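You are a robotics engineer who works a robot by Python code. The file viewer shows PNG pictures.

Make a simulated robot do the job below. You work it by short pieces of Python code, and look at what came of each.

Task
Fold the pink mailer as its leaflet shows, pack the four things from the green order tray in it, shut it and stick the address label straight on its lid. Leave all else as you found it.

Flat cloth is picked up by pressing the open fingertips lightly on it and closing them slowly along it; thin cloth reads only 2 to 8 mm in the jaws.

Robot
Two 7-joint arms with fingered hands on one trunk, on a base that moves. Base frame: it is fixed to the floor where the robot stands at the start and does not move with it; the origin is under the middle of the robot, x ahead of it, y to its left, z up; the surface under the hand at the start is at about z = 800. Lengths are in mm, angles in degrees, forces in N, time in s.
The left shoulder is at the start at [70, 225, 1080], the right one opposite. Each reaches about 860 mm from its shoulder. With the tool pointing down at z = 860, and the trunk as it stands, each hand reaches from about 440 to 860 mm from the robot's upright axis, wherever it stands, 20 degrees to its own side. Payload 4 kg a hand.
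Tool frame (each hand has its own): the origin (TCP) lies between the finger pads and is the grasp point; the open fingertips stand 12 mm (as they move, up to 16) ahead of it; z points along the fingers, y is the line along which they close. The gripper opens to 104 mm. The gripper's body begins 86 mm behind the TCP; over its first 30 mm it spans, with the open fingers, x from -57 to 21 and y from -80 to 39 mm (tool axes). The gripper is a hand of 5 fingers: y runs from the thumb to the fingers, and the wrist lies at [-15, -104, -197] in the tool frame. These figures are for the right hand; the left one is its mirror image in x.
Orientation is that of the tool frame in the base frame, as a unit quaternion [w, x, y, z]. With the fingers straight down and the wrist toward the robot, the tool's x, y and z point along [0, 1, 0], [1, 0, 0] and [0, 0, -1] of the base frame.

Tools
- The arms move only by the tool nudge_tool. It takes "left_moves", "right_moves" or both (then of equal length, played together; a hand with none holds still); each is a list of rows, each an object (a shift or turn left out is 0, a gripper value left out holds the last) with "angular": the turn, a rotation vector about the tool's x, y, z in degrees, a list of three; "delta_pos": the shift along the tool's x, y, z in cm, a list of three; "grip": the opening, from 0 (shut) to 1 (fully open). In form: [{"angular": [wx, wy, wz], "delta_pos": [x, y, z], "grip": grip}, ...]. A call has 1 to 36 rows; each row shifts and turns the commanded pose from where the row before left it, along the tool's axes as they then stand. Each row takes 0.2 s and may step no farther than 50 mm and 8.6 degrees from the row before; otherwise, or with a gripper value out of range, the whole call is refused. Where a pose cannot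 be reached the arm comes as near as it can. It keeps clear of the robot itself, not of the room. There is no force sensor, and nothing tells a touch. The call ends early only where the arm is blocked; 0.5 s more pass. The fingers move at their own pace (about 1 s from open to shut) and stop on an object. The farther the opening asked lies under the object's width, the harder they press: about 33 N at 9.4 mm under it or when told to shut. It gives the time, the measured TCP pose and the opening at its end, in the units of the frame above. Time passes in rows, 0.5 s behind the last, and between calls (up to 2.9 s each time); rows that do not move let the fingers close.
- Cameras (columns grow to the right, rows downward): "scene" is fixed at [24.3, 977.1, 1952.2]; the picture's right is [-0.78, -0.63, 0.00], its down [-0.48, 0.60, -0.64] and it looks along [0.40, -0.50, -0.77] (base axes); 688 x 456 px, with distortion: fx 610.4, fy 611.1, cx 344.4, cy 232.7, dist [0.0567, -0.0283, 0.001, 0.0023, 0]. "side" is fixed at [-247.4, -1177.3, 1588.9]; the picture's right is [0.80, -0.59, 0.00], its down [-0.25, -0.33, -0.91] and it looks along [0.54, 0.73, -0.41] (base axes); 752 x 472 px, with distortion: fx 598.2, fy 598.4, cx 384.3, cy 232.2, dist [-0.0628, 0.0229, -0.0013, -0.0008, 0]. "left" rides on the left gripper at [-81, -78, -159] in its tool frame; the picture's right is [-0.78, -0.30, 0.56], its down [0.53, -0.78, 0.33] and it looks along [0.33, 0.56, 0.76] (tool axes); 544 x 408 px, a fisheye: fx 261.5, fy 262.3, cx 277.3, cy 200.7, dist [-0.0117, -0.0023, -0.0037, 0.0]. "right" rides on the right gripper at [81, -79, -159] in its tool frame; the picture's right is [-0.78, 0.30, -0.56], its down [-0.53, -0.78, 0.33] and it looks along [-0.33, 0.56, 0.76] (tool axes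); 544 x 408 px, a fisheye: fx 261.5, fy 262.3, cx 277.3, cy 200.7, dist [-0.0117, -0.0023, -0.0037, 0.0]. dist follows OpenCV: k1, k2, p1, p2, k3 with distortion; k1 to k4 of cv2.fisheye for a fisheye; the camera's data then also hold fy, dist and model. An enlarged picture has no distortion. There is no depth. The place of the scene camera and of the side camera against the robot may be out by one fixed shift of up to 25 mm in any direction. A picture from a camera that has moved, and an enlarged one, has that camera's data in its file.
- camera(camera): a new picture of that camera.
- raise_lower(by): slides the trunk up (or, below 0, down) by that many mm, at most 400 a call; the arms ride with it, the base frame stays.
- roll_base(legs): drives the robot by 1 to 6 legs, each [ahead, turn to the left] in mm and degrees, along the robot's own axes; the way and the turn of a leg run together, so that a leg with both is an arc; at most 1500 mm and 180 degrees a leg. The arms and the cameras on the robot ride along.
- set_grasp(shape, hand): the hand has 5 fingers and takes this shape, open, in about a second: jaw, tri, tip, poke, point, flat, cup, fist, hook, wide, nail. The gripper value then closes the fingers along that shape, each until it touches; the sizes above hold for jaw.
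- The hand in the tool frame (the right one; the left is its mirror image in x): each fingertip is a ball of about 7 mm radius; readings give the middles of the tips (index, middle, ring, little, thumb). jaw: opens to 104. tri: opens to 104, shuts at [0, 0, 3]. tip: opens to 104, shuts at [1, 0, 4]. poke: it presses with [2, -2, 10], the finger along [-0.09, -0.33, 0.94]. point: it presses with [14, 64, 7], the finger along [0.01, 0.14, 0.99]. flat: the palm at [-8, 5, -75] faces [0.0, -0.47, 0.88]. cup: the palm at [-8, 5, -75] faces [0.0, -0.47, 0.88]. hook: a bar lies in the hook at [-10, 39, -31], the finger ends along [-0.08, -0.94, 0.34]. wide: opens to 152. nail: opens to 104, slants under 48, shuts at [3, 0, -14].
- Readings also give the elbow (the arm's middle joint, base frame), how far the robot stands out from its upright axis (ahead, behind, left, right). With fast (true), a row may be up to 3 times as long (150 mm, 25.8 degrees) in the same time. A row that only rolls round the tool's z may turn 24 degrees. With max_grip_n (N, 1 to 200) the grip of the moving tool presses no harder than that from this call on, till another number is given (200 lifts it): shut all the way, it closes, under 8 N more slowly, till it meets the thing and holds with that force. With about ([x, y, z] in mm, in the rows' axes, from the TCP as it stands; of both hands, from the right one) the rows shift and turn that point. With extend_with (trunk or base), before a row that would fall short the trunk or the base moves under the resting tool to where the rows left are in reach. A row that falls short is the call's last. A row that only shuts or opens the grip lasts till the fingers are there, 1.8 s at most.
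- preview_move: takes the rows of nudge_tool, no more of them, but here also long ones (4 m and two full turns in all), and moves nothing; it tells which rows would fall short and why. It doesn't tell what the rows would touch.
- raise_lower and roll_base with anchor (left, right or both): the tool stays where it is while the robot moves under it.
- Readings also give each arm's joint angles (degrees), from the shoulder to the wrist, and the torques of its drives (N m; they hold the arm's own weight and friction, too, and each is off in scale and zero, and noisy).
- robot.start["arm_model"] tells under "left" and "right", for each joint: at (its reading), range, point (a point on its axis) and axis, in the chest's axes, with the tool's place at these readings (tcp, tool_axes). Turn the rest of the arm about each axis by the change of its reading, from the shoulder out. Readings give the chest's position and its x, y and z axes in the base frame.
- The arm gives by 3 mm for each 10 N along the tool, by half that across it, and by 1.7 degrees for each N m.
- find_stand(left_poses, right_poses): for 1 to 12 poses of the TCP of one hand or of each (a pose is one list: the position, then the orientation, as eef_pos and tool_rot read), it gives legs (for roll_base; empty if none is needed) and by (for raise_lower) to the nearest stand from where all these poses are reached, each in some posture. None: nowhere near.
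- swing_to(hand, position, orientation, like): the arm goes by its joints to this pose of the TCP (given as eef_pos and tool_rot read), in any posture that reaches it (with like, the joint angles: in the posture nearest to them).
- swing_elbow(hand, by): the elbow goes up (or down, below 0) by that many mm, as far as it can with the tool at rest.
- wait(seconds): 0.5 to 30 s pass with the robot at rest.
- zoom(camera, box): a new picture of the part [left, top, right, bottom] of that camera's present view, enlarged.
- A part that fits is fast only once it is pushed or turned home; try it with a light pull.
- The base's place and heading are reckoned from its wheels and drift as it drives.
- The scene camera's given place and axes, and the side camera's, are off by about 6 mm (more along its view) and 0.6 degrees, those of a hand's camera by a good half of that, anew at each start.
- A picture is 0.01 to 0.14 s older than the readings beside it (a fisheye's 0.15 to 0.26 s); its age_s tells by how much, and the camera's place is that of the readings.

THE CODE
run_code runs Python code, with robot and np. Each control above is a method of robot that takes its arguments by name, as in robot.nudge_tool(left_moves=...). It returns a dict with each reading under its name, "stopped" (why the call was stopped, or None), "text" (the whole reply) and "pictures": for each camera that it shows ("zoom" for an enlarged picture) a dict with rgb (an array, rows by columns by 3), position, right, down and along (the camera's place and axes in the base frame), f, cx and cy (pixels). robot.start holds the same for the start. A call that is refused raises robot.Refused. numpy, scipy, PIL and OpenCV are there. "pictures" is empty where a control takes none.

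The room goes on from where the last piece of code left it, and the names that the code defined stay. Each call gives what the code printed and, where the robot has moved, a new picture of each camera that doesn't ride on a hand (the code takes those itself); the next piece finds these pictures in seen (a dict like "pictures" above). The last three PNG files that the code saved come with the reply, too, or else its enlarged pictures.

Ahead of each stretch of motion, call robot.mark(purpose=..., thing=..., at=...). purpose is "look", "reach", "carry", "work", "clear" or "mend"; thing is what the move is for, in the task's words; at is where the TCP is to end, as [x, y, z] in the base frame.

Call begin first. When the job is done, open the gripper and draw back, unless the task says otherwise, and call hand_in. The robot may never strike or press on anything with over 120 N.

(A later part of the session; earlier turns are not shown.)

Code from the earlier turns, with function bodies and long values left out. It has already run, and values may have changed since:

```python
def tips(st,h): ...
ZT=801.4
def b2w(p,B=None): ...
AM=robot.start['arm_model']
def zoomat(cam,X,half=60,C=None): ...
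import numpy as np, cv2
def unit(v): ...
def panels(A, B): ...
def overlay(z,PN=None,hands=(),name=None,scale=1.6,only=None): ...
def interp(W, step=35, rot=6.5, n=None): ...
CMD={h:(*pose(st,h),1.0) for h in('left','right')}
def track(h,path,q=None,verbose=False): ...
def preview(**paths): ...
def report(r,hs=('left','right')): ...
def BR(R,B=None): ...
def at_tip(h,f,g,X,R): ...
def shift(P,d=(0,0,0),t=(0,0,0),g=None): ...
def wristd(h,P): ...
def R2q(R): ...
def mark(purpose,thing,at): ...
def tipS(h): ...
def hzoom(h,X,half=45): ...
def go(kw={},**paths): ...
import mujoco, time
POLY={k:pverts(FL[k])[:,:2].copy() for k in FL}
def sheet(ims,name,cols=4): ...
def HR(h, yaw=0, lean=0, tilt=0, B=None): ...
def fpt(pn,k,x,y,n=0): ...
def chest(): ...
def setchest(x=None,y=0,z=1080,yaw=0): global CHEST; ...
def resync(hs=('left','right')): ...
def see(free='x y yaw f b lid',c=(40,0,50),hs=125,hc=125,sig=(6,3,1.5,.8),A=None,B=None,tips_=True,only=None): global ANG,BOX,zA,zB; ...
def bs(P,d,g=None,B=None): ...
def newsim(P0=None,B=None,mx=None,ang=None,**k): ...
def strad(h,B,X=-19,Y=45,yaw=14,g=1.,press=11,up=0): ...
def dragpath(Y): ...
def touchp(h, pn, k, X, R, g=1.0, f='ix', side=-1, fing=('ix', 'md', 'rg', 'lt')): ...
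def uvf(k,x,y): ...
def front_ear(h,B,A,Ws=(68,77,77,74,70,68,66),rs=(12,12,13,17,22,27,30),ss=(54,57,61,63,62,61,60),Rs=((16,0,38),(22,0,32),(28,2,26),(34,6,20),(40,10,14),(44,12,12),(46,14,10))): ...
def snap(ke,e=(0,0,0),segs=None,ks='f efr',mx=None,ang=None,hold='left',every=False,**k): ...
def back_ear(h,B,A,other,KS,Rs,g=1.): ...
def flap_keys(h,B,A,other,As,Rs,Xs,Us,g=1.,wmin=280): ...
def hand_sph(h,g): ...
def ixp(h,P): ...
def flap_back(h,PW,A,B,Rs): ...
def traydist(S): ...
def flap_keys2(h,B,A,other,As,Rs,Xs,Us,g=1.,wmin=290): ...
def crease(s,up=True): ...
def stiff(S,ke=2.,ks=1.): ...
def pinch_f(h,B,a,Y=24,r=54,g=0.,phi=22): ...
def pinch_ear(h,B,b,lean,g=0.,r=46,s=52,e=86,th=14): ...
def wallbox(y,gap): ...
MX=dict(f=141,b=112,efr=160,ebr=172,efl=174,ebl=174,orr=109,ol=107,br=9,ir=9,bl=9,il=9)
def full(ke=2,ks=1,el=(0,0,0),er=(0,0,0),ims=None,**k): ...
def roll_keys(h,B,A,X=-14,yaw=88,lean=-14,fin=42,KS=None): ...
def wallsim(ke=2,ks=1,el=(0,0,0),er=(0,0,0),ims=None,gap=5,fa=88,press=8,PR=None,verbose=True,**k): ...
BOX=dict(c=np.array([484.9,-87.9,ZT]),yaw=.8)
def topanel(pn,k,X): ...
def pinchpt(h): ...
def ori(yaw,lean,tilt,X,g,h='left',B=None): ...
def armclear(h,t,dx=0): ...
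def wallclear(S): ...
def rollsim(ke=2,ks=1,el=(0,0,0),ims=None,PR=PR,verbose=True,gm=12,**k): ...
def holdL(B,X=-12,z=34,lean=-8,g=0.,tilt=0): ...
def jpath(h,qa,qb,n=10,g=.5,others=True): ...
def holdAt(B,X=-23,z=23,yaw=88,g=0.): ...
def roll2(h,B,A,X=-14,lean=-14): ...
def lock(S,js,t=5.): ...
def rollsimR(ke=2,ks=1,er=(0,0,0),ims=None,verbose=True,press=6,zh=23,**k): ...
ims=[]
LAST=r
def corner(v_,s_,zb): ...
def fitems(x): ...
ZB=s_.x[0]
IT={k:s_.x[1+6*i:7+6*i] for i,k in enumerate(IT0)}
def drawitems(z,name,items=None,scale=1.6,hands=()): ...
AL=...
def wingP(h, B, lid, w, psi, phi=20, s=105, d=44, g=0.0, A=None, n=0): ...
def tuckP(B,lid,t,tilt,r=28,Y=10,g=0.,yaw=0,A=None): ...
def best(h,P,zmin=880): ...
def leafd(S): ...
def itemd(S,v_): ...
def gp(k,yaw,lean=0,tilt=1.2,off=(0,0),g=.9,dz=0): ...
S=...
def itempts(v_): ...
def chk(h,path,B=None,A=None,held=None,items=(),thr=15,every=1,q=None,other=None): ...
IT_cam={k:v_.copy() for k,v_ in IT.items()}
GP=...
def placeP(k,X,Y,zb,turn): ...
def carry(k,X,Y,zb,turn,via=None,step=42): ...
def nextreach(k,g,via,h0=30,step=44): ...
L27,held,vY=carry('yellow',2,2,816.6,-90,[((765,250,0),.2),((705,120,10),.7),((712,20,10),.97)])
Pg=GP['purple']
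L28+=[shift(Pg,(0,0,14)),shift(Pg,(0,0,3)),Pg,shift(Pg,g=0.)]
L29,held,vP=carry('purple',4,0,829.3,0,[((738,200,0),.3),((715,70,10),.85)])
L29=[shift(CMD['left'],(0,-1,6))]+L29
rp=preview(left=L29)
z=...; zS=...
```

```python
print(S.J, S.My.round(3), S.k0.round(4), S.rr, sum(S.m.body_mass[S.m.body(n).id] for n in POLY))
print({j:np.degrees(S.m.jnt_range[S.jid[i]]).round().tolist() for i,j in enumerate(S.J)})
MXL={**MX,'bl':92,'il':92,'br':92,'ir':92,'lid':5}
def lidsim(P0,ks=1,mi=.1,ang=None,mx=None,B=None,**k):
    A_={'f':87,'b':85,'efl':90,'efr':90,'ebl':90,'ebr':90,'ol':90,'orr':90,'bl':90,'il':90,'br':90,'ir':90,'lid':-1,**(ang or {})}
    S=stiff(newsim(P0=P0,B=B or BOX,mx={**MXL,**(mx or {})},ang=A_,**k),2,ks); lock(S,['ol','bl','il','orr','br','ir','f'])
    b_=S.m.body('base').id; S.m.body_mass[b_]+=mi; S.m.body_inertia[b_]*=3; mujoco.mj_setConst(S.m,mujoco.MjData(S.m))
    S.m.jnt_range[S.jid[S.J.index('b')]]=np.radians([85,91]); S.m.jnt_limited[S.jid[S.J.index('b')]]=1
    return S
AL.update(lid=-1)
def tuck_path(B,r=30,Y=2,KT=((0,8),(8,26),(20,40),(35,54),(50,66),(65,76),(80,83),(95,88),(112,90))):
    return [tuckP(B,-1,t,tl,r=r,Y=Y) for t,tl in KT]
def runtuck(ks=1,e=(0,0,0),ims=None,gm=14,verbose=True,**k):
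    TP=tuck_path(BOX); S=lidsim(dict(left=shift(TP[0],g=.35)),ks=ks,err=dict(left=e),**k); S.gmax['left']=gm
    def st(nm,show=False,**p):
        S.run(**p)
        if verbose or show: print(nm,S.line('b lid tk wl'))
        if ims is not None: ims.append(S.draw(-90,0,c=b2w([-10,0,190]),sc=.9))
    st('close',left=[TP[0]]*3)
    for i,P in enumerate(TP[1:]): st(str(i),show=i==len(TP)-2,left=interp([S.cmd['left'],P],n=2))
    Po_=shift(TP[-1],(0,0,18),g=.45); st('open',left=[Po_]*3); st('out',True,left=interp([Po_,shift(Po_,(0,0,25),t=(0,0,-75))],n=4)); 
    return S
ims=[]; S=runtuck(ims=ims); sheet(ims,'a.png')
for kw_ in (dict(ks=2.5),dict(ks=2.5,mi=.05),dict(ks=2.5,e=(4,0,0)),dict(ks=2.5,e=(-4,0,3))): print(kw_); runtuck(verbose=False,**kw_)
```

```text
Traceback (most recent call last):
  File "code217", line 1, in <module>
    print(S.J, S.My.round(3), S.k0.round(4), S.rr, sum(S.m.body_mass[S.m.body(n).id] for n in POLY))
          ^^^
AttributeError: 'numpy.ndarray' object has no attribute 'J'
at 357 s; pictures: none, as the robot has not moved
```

```python
MXL={**MX,'bl':92,'il':92,'br':92,'ir':92,'lid':5}
def lidsim(P0,ks=1,mi=.1,ang=None,mx=None,B=None,**k):
    A_={'f':87,'b':85,'efl':90,'efr':90,'ebl':90,'ebr':90,'ol':90,'orr':90,'bl':90,'il':90,'br':90,'ir':90,'lid':-1,**(ang or {})}
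    S=stiff(newsim(P0=P0,B=B or BOX,mx={**MXL,**(mx or {})},ang=A_,**k),2,ks); lock(S,['ol','bl','il','orr','br','ir','f'])
    b_=S.m.body('base').id; S.m.body_mass[b_]+=mi; S.m.body_inertia[b_]*=3; mujoco.mj_setConst(S.m,mujoco.MjData(S.m))
    S.m.jnt_range[S.jid[S.J.index('b')]]=np.radians([85,91]); S.m.jnt_limited[S.jid[S.J.index('b')]]=1
    return S
AL.update(lid=-1)
def tuck_path(B,r=30,Y=2,KT=((0,8),(8,26),(20,40),(35,54),(50,66),(65,76),(80,83),(95,88),(112,90))):
    return [tuckP(B,-1,t,tl,r=r,Y=Y) for t,tl in KT]
def runtuck(ks=1,e=(0,0,0),ims=None,gm=14,verbose=True,TP=None,**k):
    TP=TP or tuck_path(BOX); S=lidsim(dict(left=shift(TP[0],g=.35)),ks=ks,err=dict(left=e),**k); S.gmax['left']=gm
    def st(nm,show=False,**p):
        S.run(**p)
        if verbose or show: print(nm,S.line('b lid tk wl'))
        if ims is not None: ims.append(S.draw(-90,0,c=b2w([-10,0,190]),sc=.9))
    st('close',left=[TP[0]]*3)
    for i,P in enumerate(TP[1:]): st(str(i),show=i==len(TP)-2,left=interp([S.cmd['left'],P],n=2))
    Po_=shift(TP[-1],(0,0,18),g=.45); st('open',left=[Po_]*3); st('out',True,left=interp([Po_,shift(Po_,(0,0,25),t=(0,0,-75))],n=4)); 
    return S
ims=[]; SS=runtuck(ims=ims); sheet(ims,'a.png')
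print(SS.J, SS.My.round(3), SS.k0.round(4), SS.rr, sum(SS.m.body_mass[SS.m.body(n).id] for n in POLY))
print({j:np.degrees(SS.m.jnt_range[SS.jid[i]]).round().tolist() for i,j in enumerate(SS.J)})
for kw_ in (dict(ks=2.5),dict(ks=2.5,mi=.05),dict(ks=2.5,e=(4,0,0)),dict(ks=2.5,e=(-4,0,3))): print(kw_); runtuck(verbose=False,**kw_)
```

```text
close b 85 lid -1 tk 4 wl -0 | B [714 -96   0] y-9.1 t[0 0] | L.thT>tk 16.0 L.ixT>tk 6.2 L.mdT>tk 5.5 L.rgT>tk 4.0 L.ltT>tk 1.3
0 b 85 lid -1 tk 13 wl -0 | B [714 -96   0] y-9.0 t[0 0] | L.thT>tk 16.9 L.ixT>tk 6.0 L.mdT>tk 5.2 L.rgT>tk 3.7 L.ltT>tk 3.5
1 b 85 lid 0 tk 20 wl -0 | B [714 -96   0] y-9.0 t[0 0] | L.thT>tk 18.0 L.ixT>tk 5.5 L.mdT>tk 4.4 L.rgT>tk 4.5 L.ltT>tk 3.7
2 b 85 lid 0 tk 34 wl -0 | B [714 -96   0] y-9.0 t[0 0] | L.thT>tk 17.8 L.ixT>tk 6.3 L.mdT>tk 5.2 L.rgT>tk 4.8 L.ltT>tk 3.5
3 b 85 lid 0 tk 50 wl -0 | B [714 -96   0] y-9.0 t[0 0] | L.thT>tk 16.6 L.ixT>tk 6.6 L.mdT>tk 5.4 L.rgT>tk 4.5 L.ltT>tk 2.0
4 b 85 lid 0 tk 65 wl -0 | B [714 -96   0] y-9.0 t[0 0] | L.thT>tk 15.9 L.ixT>tk 6.7 L.mdT>tk 5.8 L.rgT>tk 4.4 L.ltT>tk 2.0
5 b 85 lid 0 tk 79 wl -0 | B [714 -96   0] y-9.0 t[0 0] | L.thT>tk 15.4 L.ixT>tk 6.8 L.mdT>tk 6.1 L.rgT>tk 4.6 L.ltT>tk 2.0
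6 b 85 lid 0 tk 90 wl -0 | B [714 -96   0] y-9.0 t[0 0] | L.thT>tk 14.9 L.ixT>tk 6.9 L.mdT>tk 6.2 L.rgT>tk 4.7 L.ltT>tk 2.0
7 b 85 lid -0 tk 101 wl -0 | B [714 -96   0] y-9.0 t[0 0] | L.thT>tk 14.7 L.ixT>tk 7.2 L.mdT>tk 6.5 L.rgT>tk 4.9 L.ltT>tk 2.4
open b 85 lid 3 tk 62 wl -0 | B [714 -96   0] y-9.0 t[0 0] | L.thT>tk 15.0 L.ixT>tk 6.7 L.mdT>tk 5.9 L.rgT>tk 4.6 L.ltT>tk 2.4 L.lt>tk 0.7
out b 85 lid 2 tk 55 wl -0 | B [714 -96   0] y-9.0 t[0 0] | L.lt>tk 0.3
['f', 'b', 'efl', 'efr', 'ebl', 'ebr', 'lid', 'wl', 'wr', 'tk', 'ol', 'bl', 'il', 'orr', 'br', 'ir'] [0.2  0.2  0.12 0.12 0.12 0.12 0.19 0.12 0.12 0.18 0.13 0.13 0.13 0.13 0.13 0.13] [0.01 0.01 0.01 0.01 0.01 0.01 0.01 0.01 0.01 0.01 0.01 0.01 0.01 0.01 0.01 0.01] 0.48 0.2299973999999999
{'f': [-60.0, 142.0], 'b': [85.0, 91.0], 'efl': [-60.0, 142.0], 'efr': [-60.0, 142.0], 'ebl': [-60.0, 142.0], 'ebr': [-60.0, 142.0], 'lid': [-60.0, 142.0], 'wl': [-60.0, 142.0], 'wr': [-60.0, 142.0], 'tk': [-60.0, 142.0], 'ol': [-60.0, 142.0], 'bl': [-60.0, 142.0], 'il': [-60.0, 142.0], 'orr': [-60.0, 142.0], 'br': [-60.0, 142.0], 'ir': [-60.0, 142.0]}
{'ks': 2.5}
7 b 84 lid 2 tk 90 wl -0 | B [714 -96   2] y-9.0 t[1 0] | L.thT>tk 20.5 L.ixT>tk 6.5 L.mdT>tk 7.0 L.rgT>tk 5.3 L.ltT>tk 5.2 L.ix>tk 6.7 L.lt>tk 3.3
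out b 85 lid -1 tk 48 wl -0 | B [714 -96   0] y-9.0 t[0 0] | L.thT>tk 1.4 L.ixT>tk 5.9 L.mdT>tk 5.2 L.rgT>tk 3.7 L.ltT>tk 4.4 L.lt>tk 2.9 L.ix>tk 1.4
{'ks': 2.5, 'mi': 0.05}
7 b 84 lid 5 tk 89 wl -0 | B [715 -97   4] y-8.8 t[3 0] | L.thT>tk 20.5 L.ixT>tk 6.6 L.mdT>tk 7.0 L.rgT>tk 5.3 L.ltT>tk 5.1 L.ix>tk 6.7 L.lt>tk 3.3
out b 85 lid -1 tk 48 wl -0 | B [715 -96   0] y-8.8 t[0 0] | L.thT>tk 1.5 L.ixT>tk 5.9 L.mdT>tk 5.2 L.rgT>tk 3.7 L.ltT>tk 4.5 L.lt>tk 3.0 L.ix>tk 1.3
{'ks': 2.5, 'e': (4, 0, 0)}
7 b 84 lid 2 tk 91 wl -0 | B [715 -96   3] y-9.0 t[2 0] | L.thT>tk 20.5 L.ixT>tk 6.6 L.mdT>tk 7.1 L.rgT>tk 5.3 L.ltT>tk 5.2 L.ix>tk 6.7 L.lt>tk 3.2
out b 85 lid -0 tk 49 wl -0 | B [714 -96   0] y-9.0 t[0 0] | L.thT>tk 1.8 L.ixT>tk 5.9 L.mdT>tk 5.2 L.rgT>tk 3.7 L.ltT>tk 4.4 L.lt>tk 3.0 L.ix>tk 0.9
{'ks': 2.5, 'e': (-4, 0, 3)}
7 b 84 lid 4 tk 85 wl -0 | B [715 -96   2] y-9.0 t[2 0] | L.ixT>tk 6.6 L.thT>tk 20.5 L.mdT>tk 7.1 L.rgT>tk 5.4 L.ltT>tk 5.1 L.lt>tk 5.0 L.ix>tk 6.2
out b 85 lid -1 tk 45 wl -0 | B [714 -96   0] y-9.0 t[0 0] | L.thT>tk 2.6 L.ixT>tk 5.9 L.mdT>tk 5.1 L.rgT>tk 3.6 L.ltT>tk 4.4 L.lt>tk 3.4 L.ix>tk 1.4
at 357 s; pictures: a.png
```

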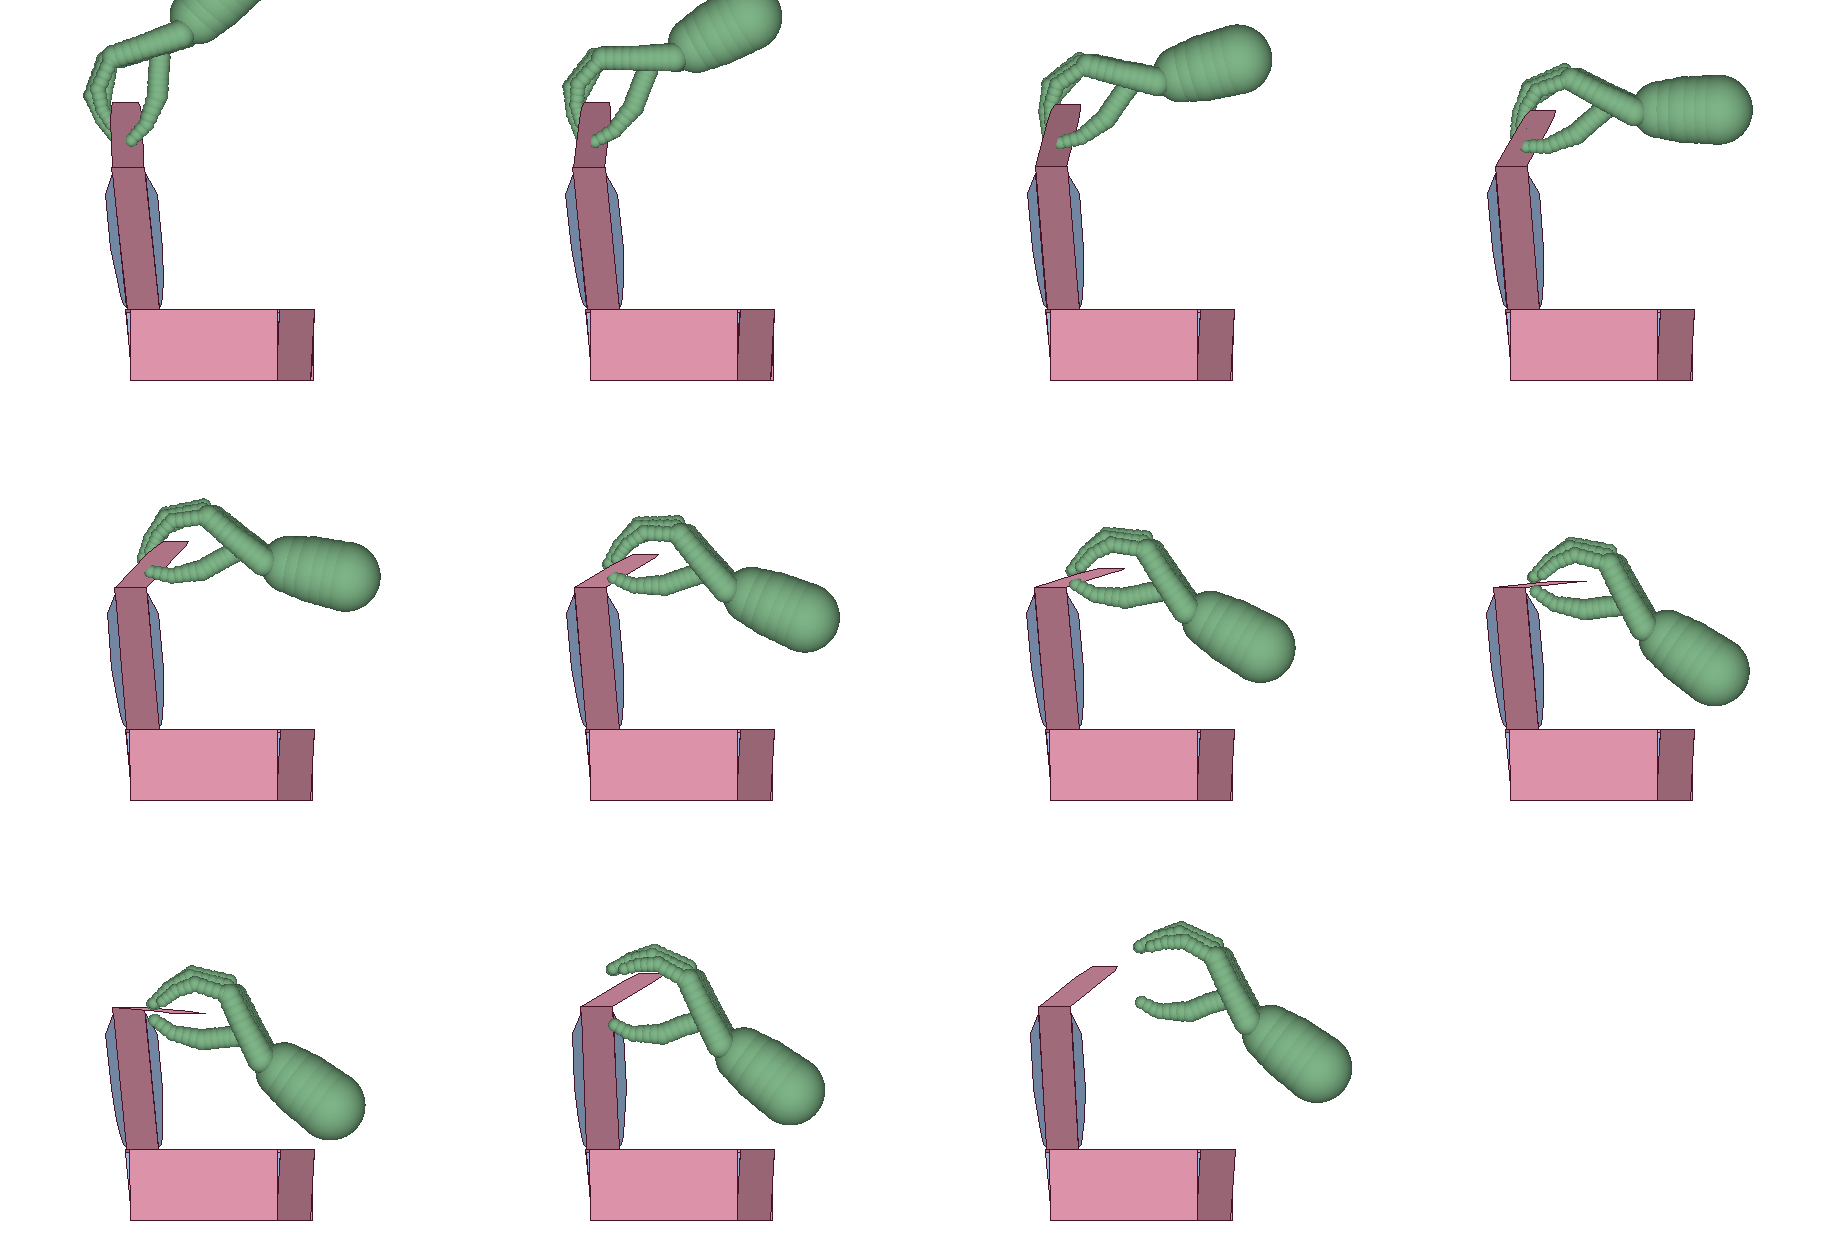

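```python
KWG=((0,0,12),(0,8,30),(0,20,45),(0,35,56),(0,55,64),(0,76,68),(0,97,68),(10,97,68),(22,96,68),(34,94,68),(40,93,68))
def wing_path(h,B,s=100,d=42,phi=20,K=None): return [wingP(h,B,lid-1,w,psi,phi,s=s,d=d) for lid,w,psi in (K or KWG)]
def runwing(ks=1,el=(0,0,0),er=(0,0,0),ims=None,gm=14,verbose=True,tk=58,wk={},**k):
    WL=wing_path('left',BOX,**wk); WR=wing_path('right',BOX,**wk)
    S=lidsim(dict(left=shift(WL[0],g=.35),right=shift(WR[0],g=.35)),ks=ks,err=dict(left=el,right=er),mx={'tk':108},ang={'tk':tk},**k); S.gmax['left']=gm; S.gmax['right']=gm
    no=tuple('%s.%s>w%s'%(H,f_,H.lower()) for H in 'LR' for f_ in('thT','ixT','mdT','rgT','ltT'))
    def st(nm,show=False,**p):
        S.run(**p)
        if verbose or show: print(nm,S.line('b lid tk wl wr',no=no))
        if ims is not None: ims.append(S.draw(-35,25,c=b2w([-10,0,150]),sc=.8))
    st('close',left=[WL[0]]*3,right=[WR[0]]*3)
    for i in range(1,len(WL)): st(str(i),show=i in(6,len(WL)-1),left=interp([S.cmd['left'],WL[i]],n=2),right=interp([S.cmd['right'],WR[i]],n=2))
    return S,st
ims=[]; SS,st_=runwing(ims=ims)
oL=shift(SS.cmd['left'],g=.3); oR=shift(SS.cmd['right'],g=.3); st_('open',left=[oL]*4,right=[oR]*4); sheet(ims,'a.png')
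for kw_ in (dict(ks=2.5),dict(ks=2.5,mi=.05,el=(3,2,0),er=(-3,2,0))): 
    print(kw_); SS,st_=runwing(verbose=False,**kw_); st_('open',True,left=[oL]*4,right=[oR]*4)
```

```text
close b 85 lid -4 tk 58 wl 7 wr 7 | B [714 -96   0] y-9.1 t[0 0] | 
1 b 85 lid -4 tk 58 wl 16 wr 16 | B [714 -96   0] y-9.1 t[0 0] | 
2 b 85 lid -3 tk 58 wl 28 wr 28 | B [714 -96   0] y-9.1 t[0 0] | 
3 b 85 lid -2 tk 58 wl 41 wr 41 | B [714 -96   0] y-9.1 t[0 0] | 
4 b 85 lid -1 tk 58 wl 57 wr 57 | B [714 -96   0] y-9.1 t[0 0] | 
5 b 85 lid -1 tk 58 wl 74 wr 74 | B [714 -96   0] y-9.1 t[0 0] | 
6 b 85 lid -2 tk 58 wl 89 wr 89 | B [714 -96   0] y-9.1 t[0 0] | 
7 b 85 lid 7 tk 58 wl 89 wr 89 | B [714 -96   0] y-9.1 t[0 0] | 
8 b 86 lid 18 tk 58 wl 88 wr 88 | B [714 -96   0] y-9.1 t[0 0] | 
9 b 87 lid 30 tk 58 wl 87 wr 87 | B [714 -96   0] y-9.1 t[0 0] | 
10 b 87 lid 35 tk 58 wl 87 wr 87 | B [714 -96   0] y-9.1 t[0 0] | 
open b 87 lid 21 tk 57 wl 78 wr 78 | B [714 -96   0] y-9.1 t[0 0] | 
{'ks': 2.5}
6 b 84 lid -1 tk 57 wl 86 wr 86 | B [702 -94   5] y-9.1 t[4 0] | 
10 b 84 lid 35 tk 57 wl 84 wr 84 | B [702 -94   0] y-9.1 t[0 0] | 
open b 85 lid 22 tk 57 wl 76 wr 76 | B [702 -94   0] y-9.1 t[0 0] | 
{'ks': 2.5, 'mi': 0.05, 'el': (3, 2, 0), 'er': (-3, 2, 0)}
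6 b 84 lid 1 tk 57 wl 84 wr 87 | B [699 -91   8] y-10.9 t[6 0] | 
10 b 84 lid 36 tk 57 wl 84 wr 84 | B [699 -91   1] y-11.0 t[1 0] | 
open b 85 lid 21 tk 57 wl 75 wr 75 | B [699 -91   0] y-11.2 t[0 0] |
at 357 s; pictures: a.png
```

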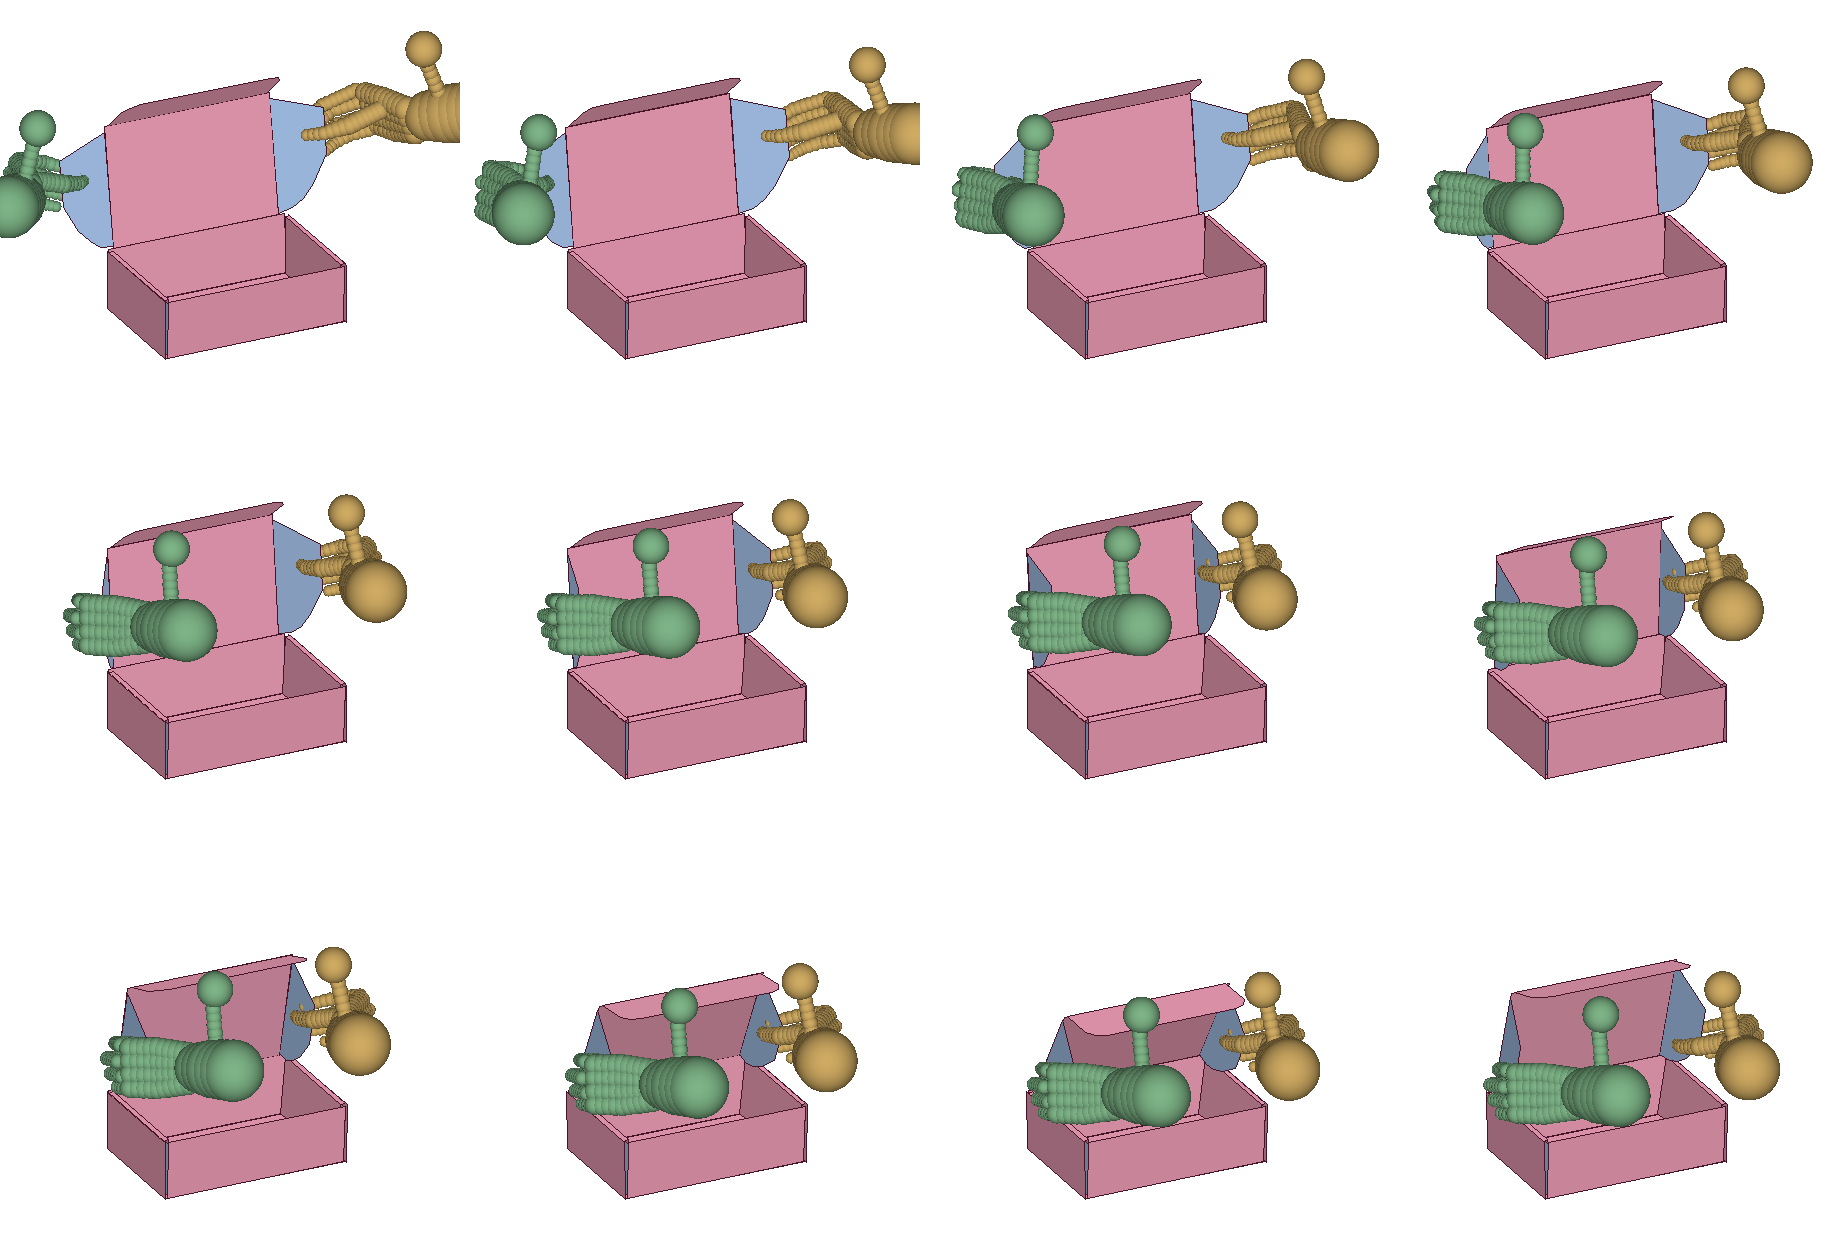

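```python
def vgrip(B,th,t,a=26,r=38,Y=12,b=86,A=None,gap=8.3):
    pn=panels({**(A or AL),'b':b,'lid':th+90-b,'tk':t},B); F_=fpt(pn,'lid',319-a,Y,-gap); T_=fpt(pn,'tk',319+r,Y,-gap)
    y=unit(F_-T_); lat=BR(np.eye(3),B)[:,1]; x=lat; z=np.cross(x,y); R=np.c_[x,y,z]; g=float(np.clip((np.linalg.norm(F_-T_)-15)/104,0,1))
    return ((F_+T_)/2-R@[0,0,3.3],R,g)
def lidpush(B,th,tilt,a=24,Y=12,b=87,g=.8,dz=0):
    pn=panels({**AL,'b':b,'lid':th+90-b},B); F_=fpt(pn,'lid',319-a,Y+11,-8.3)+[0,0,dz]; return at_tip('left','md',g,F_,HR('left',0,0,tilt,B))
KWG=((0,0,12),(0,8,30),(0,20,45),(0,36,56),(0,57,64),(0,80,68),(0,104,68),(10,104,68),(22,102,68),(34,99,68),(42,97,68))
KV=((36,62,26,42),(40,85,26,42),(44,112,26,42),(54,112,26,40),(63,108,26,36),(70,104,26,32),(75,100,26,26))
def runclose(ks=1,el=(0,0,0),er=(0,0,0),ims=None,verbose=True,**k):
    S,st=runwing(ks,el,er,None,verbose=False,**k); Bm=S.box(); Bm=dict(c=np.r_[Bm['c'][:2],ZT],yaw=Bm['yaw']); a=S.a()
    def st2(nm,show=False,**p):
        S.run(**p)
        if verbose or show: print(nm,S.line('b lid tk wl wr',no=('R.thT>wr','R.ixT>wr','R.mdT>wr','R.rgT>wr','R.ltT>wr')))
        if ims is not None: ims.append(S.draw(-60,15,c=b2w([-10,0,150]),sc=.9))
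    oL=bs(S.cmd['left'],(0,0,0),g=.28); out=bs(shift(oL,t=(0,0,-48)),(0,55,0),g=.4,B=Bm)
    st2('Lopen',left=[oL]*3); st2('Lout',left=interp([oL,shift(oL,t=(0,0,-42)),out],n=3))
    V=[vgrip(Bm,*K) for K in KV]; V0=shift(V[0],t=(0,0,-40)); S.cmd['left']=V0; H=S.H['left']; S.d.qpos[H['q']:H['q']+3]=(V0[0]+el)/1e3; S.d.qpos[H['q']+3:H['q']+7]=R2q(V0[1]); S.d.qpos[H['fq']]=V0[2]*.052; S.gc['left']=V0[2]; mujoco.mj_forward(S.m,S.d)
    st2('Lon',True,left=interp([V0,V[0]],n=3))
    oR=shift(S.cmd['right'],g=.28); st2('Ropen',right=[oR]*3); st2('Rout',True,right=interp([oR,shift(oR,t=(0,0,-42)),bs(shift(oR,t=(0,0,-55)),(0,-120,0),B=Bm)],n=3))
    for i,P in enumerate(V[1:]): st2('V%d'%(i+1),i in(1,4,5),left=interp([S.cmd['left'],P],n=2))
    for th,tl in ((79,22),(85,14),(91,10)): st2('P%d'%th,th==91,left=interp([S.cmd['left'],lidpush(Bm,th,tl)],n=2))
    st2('off',True,left=interp([S.cmd['left'],shift(S.cmd['left'],(0,0,40))],n=4))
    return S
ims=[]; SS=runclose(ims=ims); sheet(ims,'a.png')
```

```text
6 b 85 lid -2 tk 58 wl 95 wr 95 | B [714 -96   0] y-9.1 t[0 0] | 
10 b 86 lid 38 tk 58 wl 90 wr 90 | B [714 -96   0] y-9.1 t[0 0] | 
Lopen b 87 lid 37 tk 58 wl 86 wr 90 | B [714 -96   0] y-8.8 t[0 0] | L.thT>wl 15.0 L.ixT>wl 8.2 L.mdT>wl 5.3 L.rgT>wl 3.8 L.th>wl 2.2 R.th>wr 1.4
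Lout b 87 lid 37 tk 57 wl 85 wr 90 | B [714 -95   0] y-8.7 t[0 0] | R.th>wr 0.5
Lon b 87 lid 38 tk 61 wl 86 wr 90 | B [714 -95   0] y-8.5 t[0 0] | R.th>wr 0.2 L.thT>tk 1.0 L.ixT>lid 6.1
Ropen b 87 lid 37 tk 63 wl 86 wr 86 | B [713 -89   0] y-7.7 t[0 0] | L.thT>tk 1.2 L.ixT>lid 4.4
Rout b 87 lid 37 tk 63 wl 86 wr 86 | B [713 -89   0] y-7.7 t[0 0] | L.thT>tk 1.3 L.ixT>lid 0.9
V1 b 88 lid 41 tk 86 wl 87 wr 87 | B [713 -89   0] y-7.7 t[0 0] | L.thT>tk 3.0 L.ixT>lid 0.9
V2 b 88 lid 45 tk 112 wl 88 wr 88 | B [713 -89   0] y-7.7 t[0 0] | L.thT>tk 4.8 L.ixT>lid 0.4
V3 b 88 lid 54 tk 112 wl 92 wr 92 | B [713 -89   0] y-7.7 t[0 0] | L.thT>tk 4.6 L.ixT>lid 4.1 L.mdT>lid 2.3
V4 b 88 lid 64 tk 109 wl 94 wr 94 | B [713 -89   0] y-7.7 t[0 0] | L.thT>tk 4.0 L.ixT>lid 4.2 L.mdT>lid 2.5
V5 b 88 lid 71 tk 106 wl 97 wr 97 | B [713 -89   0] y-7.7 t[0 0] | L.thT>tk 4.2 L.ixT>lid 4.2 L.mdT>lid 2.6
V6 b 88 lid 76 tk 104 wl 98 wr 98 | B [713 -89   0] y-7.7 t[0 0] | L.thT>tk 4.9 L.ixT>lid 4.3 L.mdT>lid 2.8
P79 b 90 lid 78 tk 96 wl 100 wr 100 | B [709 -88   0] y-7.6 t[0 0] | L.thT>tk 4.5 L.ixT>lid 3.6 L.mdT>lid 2.5
P85 b 90 lid 83 tk 94 wl 101 wr 101 | B [709 -88   0] y-7.6 t[0 0] | L.ixT>lid 4.8 L.mdT>lid 2.9
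P91 b 90 lid 89 tk 90 wl 102 wr 102 | B [709 -88   0] y-7.6 t[0 0] | L.ixT>lid 1.2 L.mdT>lid 4.4
off b 90 lid 89 tk 90 wl 103 wr 103 | B [709 -88   0] y-7.6 t[0 0] | L.mdT>lid 3.3
at 357 s; pictures: a.png
```

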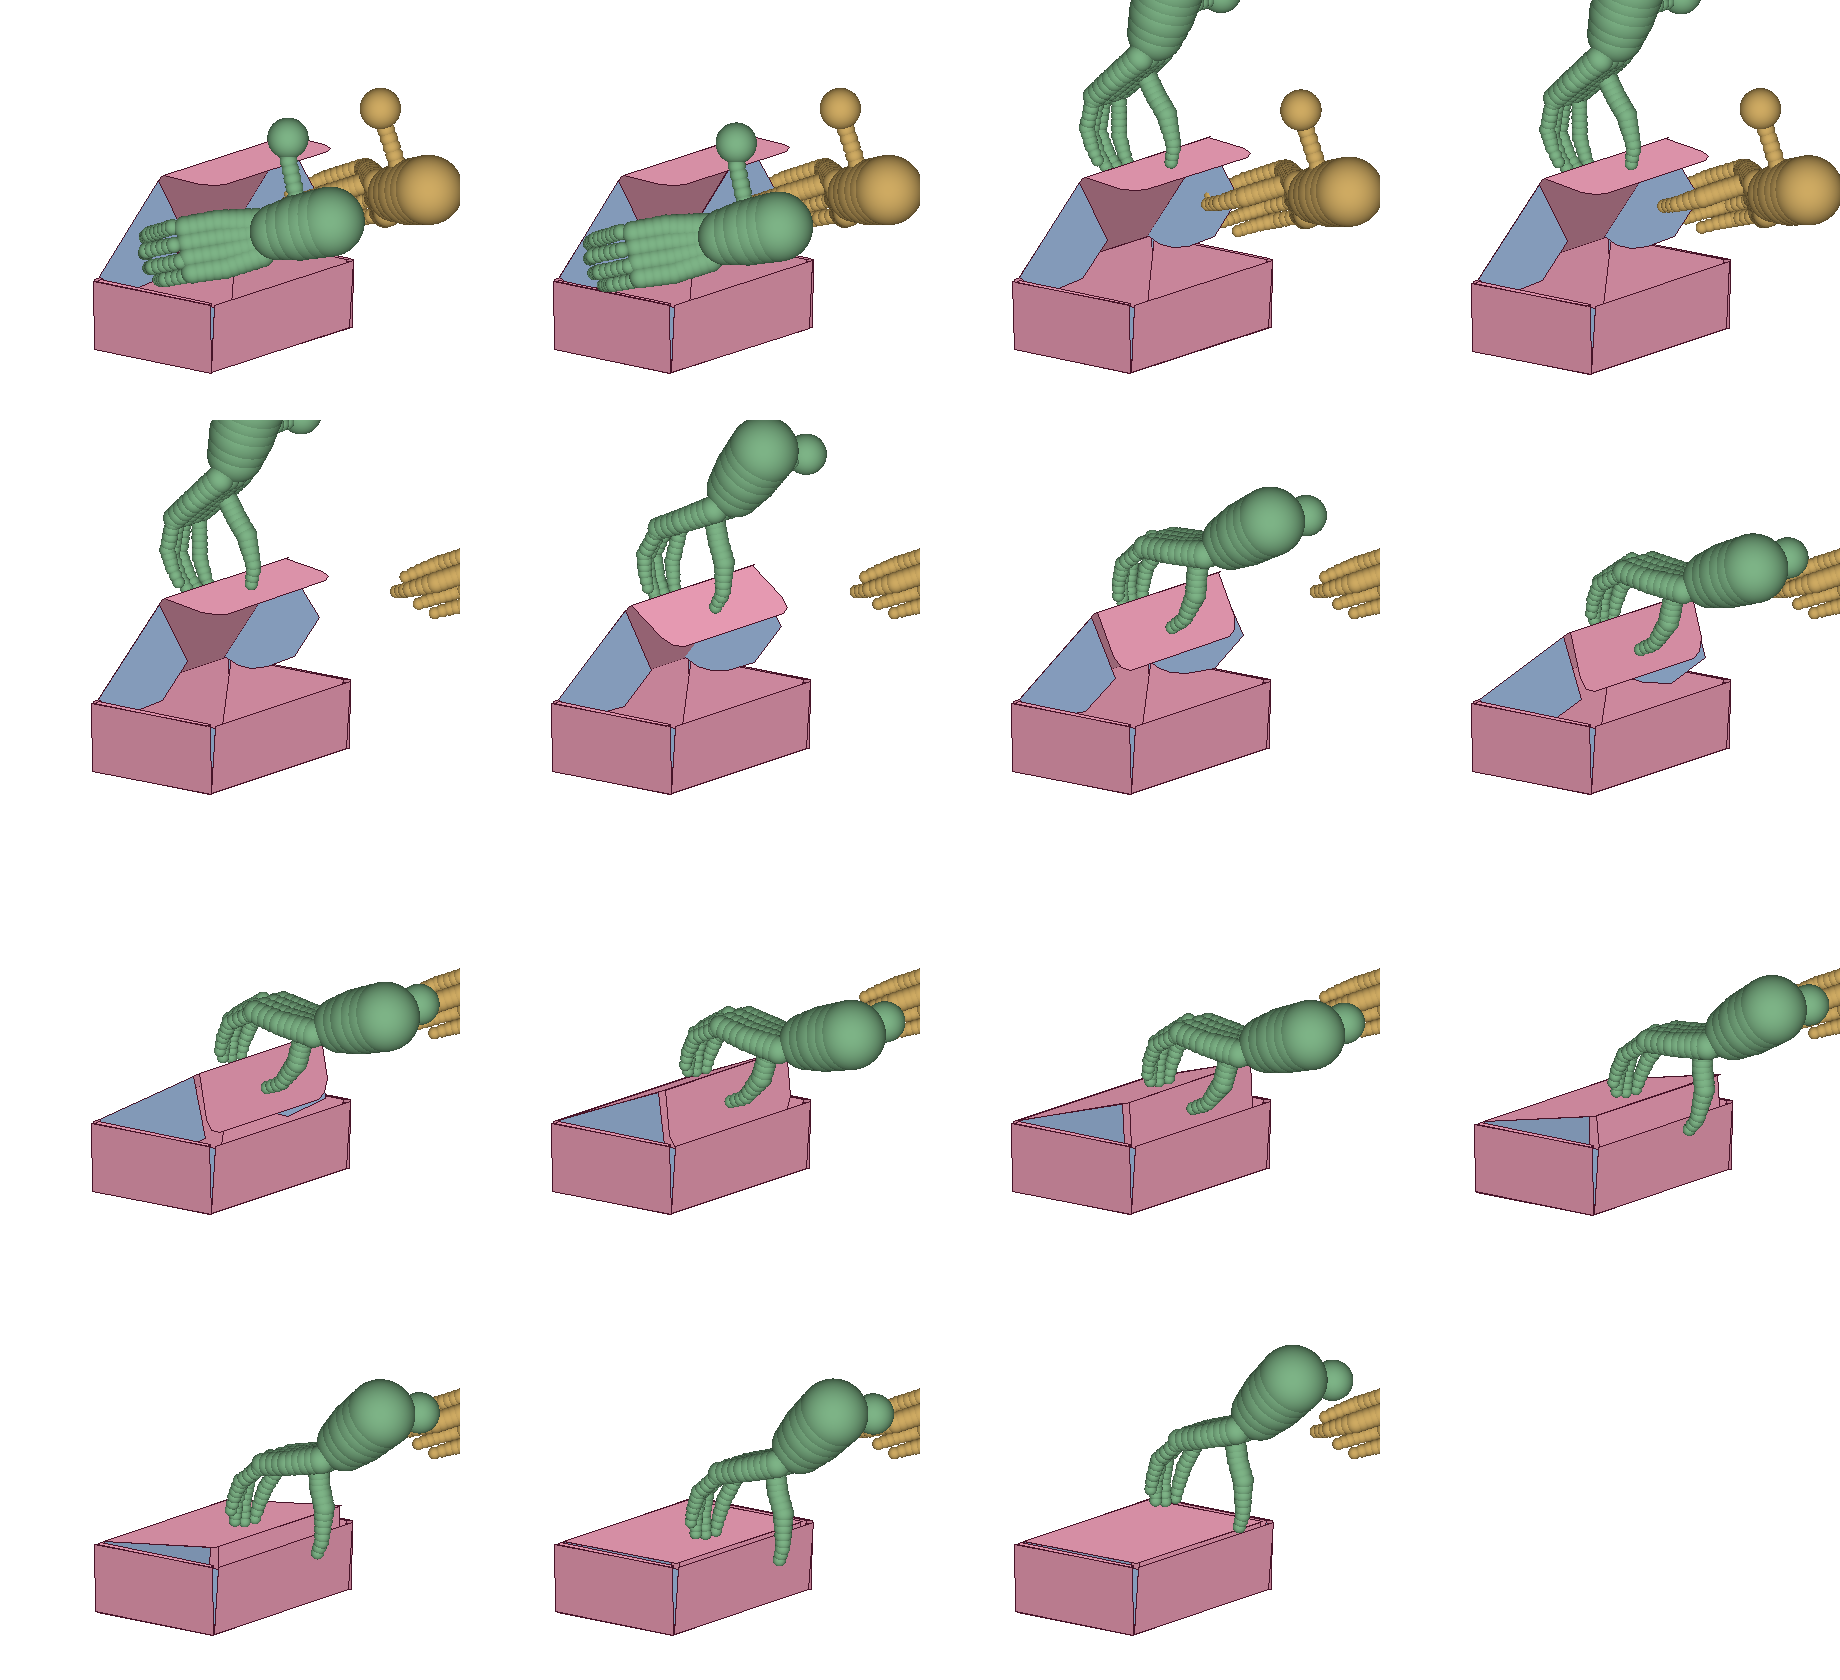

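```python
def margins(h,path,q0):
    T=track(h,interp([path[0]]+path,step=25,rot=5),q=q0); rg=np.array(AM[h]['range'])
    m=[np.delete(np.minimum(t[0]-rg[:,0],rg[:,1]-t[0]),3).min() for t in T]
    return T,dict(m=int(min(m)),q6=int(min(abs(t[0][5]) for t in T)),err=round(max(t[1] for t in T),1),elz=(int(min(t[3][2] for t in T)),int(max(t[3][2] for t in T))),ely=int(min(abs(t[3][1]-chest()[0][1]) for t in T)),wd=(int(min(wristd(h,P) for P in path)),int(max(wristd(h,P) for P in path))),end=T[-1][0].round().astype(int).tolist())
for cx,cz in ((60,1180),(75,1180),(60,1230),(90,1220)):
    setchest(cx,8,cz,-9); print('==',cx,cz)
    TP=tuck_path(BOX); TP=[shift(TP[0],t=(0,0,-60))]+TP
    T,m=margins('left',TP,[95,5,-103,70,56,-70,89]); print('tuck',m)
    for h in ('left','right'):
        WP=wing_path(h,BOX); WP=[shift(WP[0],t=(0,0,-50))]+WP
        T,m=margins(h,WP,[60,40,-55,65,105,-35,25]); print(h,m,T[0][0].round())
    V=[vgrip(BOX,*K) for K in KV]; V=[shift(V[0],t=(0,0,-40))]+V+[lidpush(BOX,91,10)]
    T,m=margins('left',V,[95,5,-103,70,56,-70,89]); print('V',m)
setchest()
```

```text
== 60 1180
tuck {'m': 22, 'q6': 59, 'err': np.float64(0.0), 'elz': (1012, 1261), 'ely': 140, 'wd': (510, 614), 'end': [59, 8, -85, 62, -74, -73, 123]}
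left {'m': 21, 'q6': 17, 'err': np.float64(0.0), 'elz': (871, 1043), 'ely': 167, 'wd': (437, 577), 'end': [18, 1, -26, 101, -42, -62, 125]} [ 56.  37. -46.  60. 111. -34.  21.]
right {'m': 21, 'q6': 16, 'err': np.float64(0.0), 'elz': (871, 1043), 'ely': 247, 'wd': (436, 576), 'end': [18, 1, -26, 101, -42, -62, 125]} [ 56.  38. -46.  60. 111. -34.  21.]
V {'m': 30, 'q6': 72, 'err': np.float64(0.0), 'elz': (1057, 1239), 'ely': 183, 'wd': (420, 582), 'end': [67, 22, -85, 104, 22, -84, 83]}
== 75 1180
tuck {'m': 25, 'q6': 62, 'err': np.float64(0.0), 'elz': (1008, 1265), 'ely': 156, 'wd': (498, 601), 'end': [58, 10, -85, 66, -74, -74, 121]}
left {'m': 21, 'q6': 15, 'err': np.float64(0.0), 'elz': (867, 1045), 'ely': 169, 'wd': (425, 563), 'end': [16, 1, -27, 104, -43, -63, 124]} [ 55.  40. -47.  66. 110. -32.  24.]
right {'m': 22, 'q6': 15, 'err': np.float64(0.0), 'elz': (866, 1045), 'ely': 248, 'wd': (423, 563), 'end': [16, 2, -26, 104, -42, -62, 124]} [ 55.  41. -47.  65. 110. -32.  24.]
V {'m': 28, 'q6': 73, 'err': np.float64(0.0), 'elz': (1055, 1242), 'ely': 193, 'wd': (409, 569), 'end': [67, 22, -86, 107, 22, -86, 84]}
== 60 1230
tuck {'m': 24, 'q6': 57, 'err': np.float64(0.0), 'elz': (1041, 1288), 'ely': 147, 'wd': (521, 607), 'end': [55, 4, -85, 51, -80, -74, 131]}
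left {'m': 18, 'q6': 13, 'err': np.float64(0.0), 'elz': (914, 1068), 'ely': 152, 'wd': (460, 592), 'end': [14, -1, -24, 95, -48, -53, 129]} [ 52.  34. -43.  55. 114. -35.  11.]
right {'m': 18, 'q6': 13, 'err': np.float64(0.0), 'elz': (914, 1068), 'ely': 224, 'wd': (460, 591), 'end': [14, -1, -24, 95, -48, -53, 129]} [ 52.  34. -43.  55. 114. -34.  11.]
V {'m': 31, 'q6': 70, 'err': np.float64(0.0), 'elz': (1066, 1264), 'ely': 187, 'wd': (440, 577), 'end': [58, 21, -83, 100, 14, -81, 81]}
== 90 1220
tuck {'m': 28, 'q6': 62, 'err': np.float64(0.0), 'elz': (1026, 1291), 'ely': 173, 'wd': (494, 582), 'end': [54, 8, -85, 63, -78, -76, 123]}
left {'m': 19, 'q6': 12, 'err': np.float64(0.0), 'elz': (898, 1065), 'ely': 160, 'wd': (433, 560), 'end': [10, 0, -26, 102, -48, -57, 128]} [ 49.  40. -46.  67. 111. -30.  19.]
right {'m': 19, 'q6': 12, 'err': np.float64(0.0), 'elz': (897, 1065), 'ely': 229, 'wd': (430, 561), 'end': [10, 0, -24, 103, -47, -56, 127]} [ 49.  41. -44.  66. 112. -31.  18.]
V {'m': 28, 'q6': 72, 'err': np.float64(0.0), 'elz': (1054, 1264), 'ely': 204, 'wd': (415, 552), 'end': [58, 21, -84, 106, 13, -86, 83]}
at 357 s; pictures: none, as the robot has not moved
```

```python
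Po_=shift(CMD['left'],(0,0,2.5),g=.93)
mark('clear','cash envelopes pack',Po_[0]+[0,0,110])
r=go(left=[Po_])
r=robot.raise_lower(by=110); LAST=r; print(r['stopped']); report(r)
mark('reach','tuck flap of the pink mailer',[612,-160,953])
r=robot.roll_base(legs=[[-102,-8.6]]); LAST=r; print(r['stopped']); print([l for l in r['text'].split('\n') if l.startswith(('robot','time','chest pos'))])
resync(); report(r)
see('x y yaw b lid',c=(0,0,110),hs=140,hc=150)
zP=zoomat('scene',b2w([0,0,30]),80); drawitems(zP,'c.png',items={'p':vP})
```

```text
t 358.0 rows 1 chest [170.4, -1.3, 1079.3]
left at [ 715.4 -106.1  843.5] err [-0.3 -0.5  0.9] rot err [-0.1  0.1  0.2] open 83.5 q [  95.    5. -103.   92.   56.  -70.   89.] elbow [ 568.  232. 1105.]
right at [ 659.7 -371.8  964.2] err [-0.3 -1.8 -0.8] rot err [-0.4 -0.   0.3] open 41.0 q [ 67.  71. -46.  90. 112. -88. -33.] elbow [ 354. -533. 1047.]
None
left at [ 715.2 -107.4  950.8] err [ -0.5  -1.8 108.2] rot err [-0.   0.2 -0.1] open 95.7 q [  96.    5. -104.   92.   57.  -69.   89.] elbow [ 572.  234. 1219.]
right at [ 661.3 -370.2 1073.7] err [  1.3  -0.2 108.7] rot err [-0.4 -0.   0.3] open 41.0 q [ 68.  71. -48.  90. 112. -87. -33.] elbow [ 353. -532. 1158.]
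None
['time: 362.0', 'robot x, y, heading: [67.9, 7.5, -8.9]', 'chest position: [69.2, 7.8, 1189.6]']
left sync [-0.9  1.5  0.3]
right sync [-1.3  0.9 -0.2]
left at [ 591.  -181.3  952.3] err [ 0.9 -1.5 -0.3] rot err [0. 0. 0.] open 95.7 q [  96.    5. -104.   92.   57.  -70.   89.] elbow [ 500.  177. 1220.]
right at [ 495.8 -433.7 1075.3] err [ 1.3 -0.9  0.2] rot err [0. 0. 0.] open 41.1 q [ 68.  71. -48.  90. 112. -87. -33.] elbow [ 168. -547. 1157.]
{'x': 713.9, 'y': -95.7, 'yaw': -9.3, 'b': 85.7, 'lid': -2.2} inl 0.45 outside 68
at 362 s; pictures: scene, side, a.png, b.png, c.png
```

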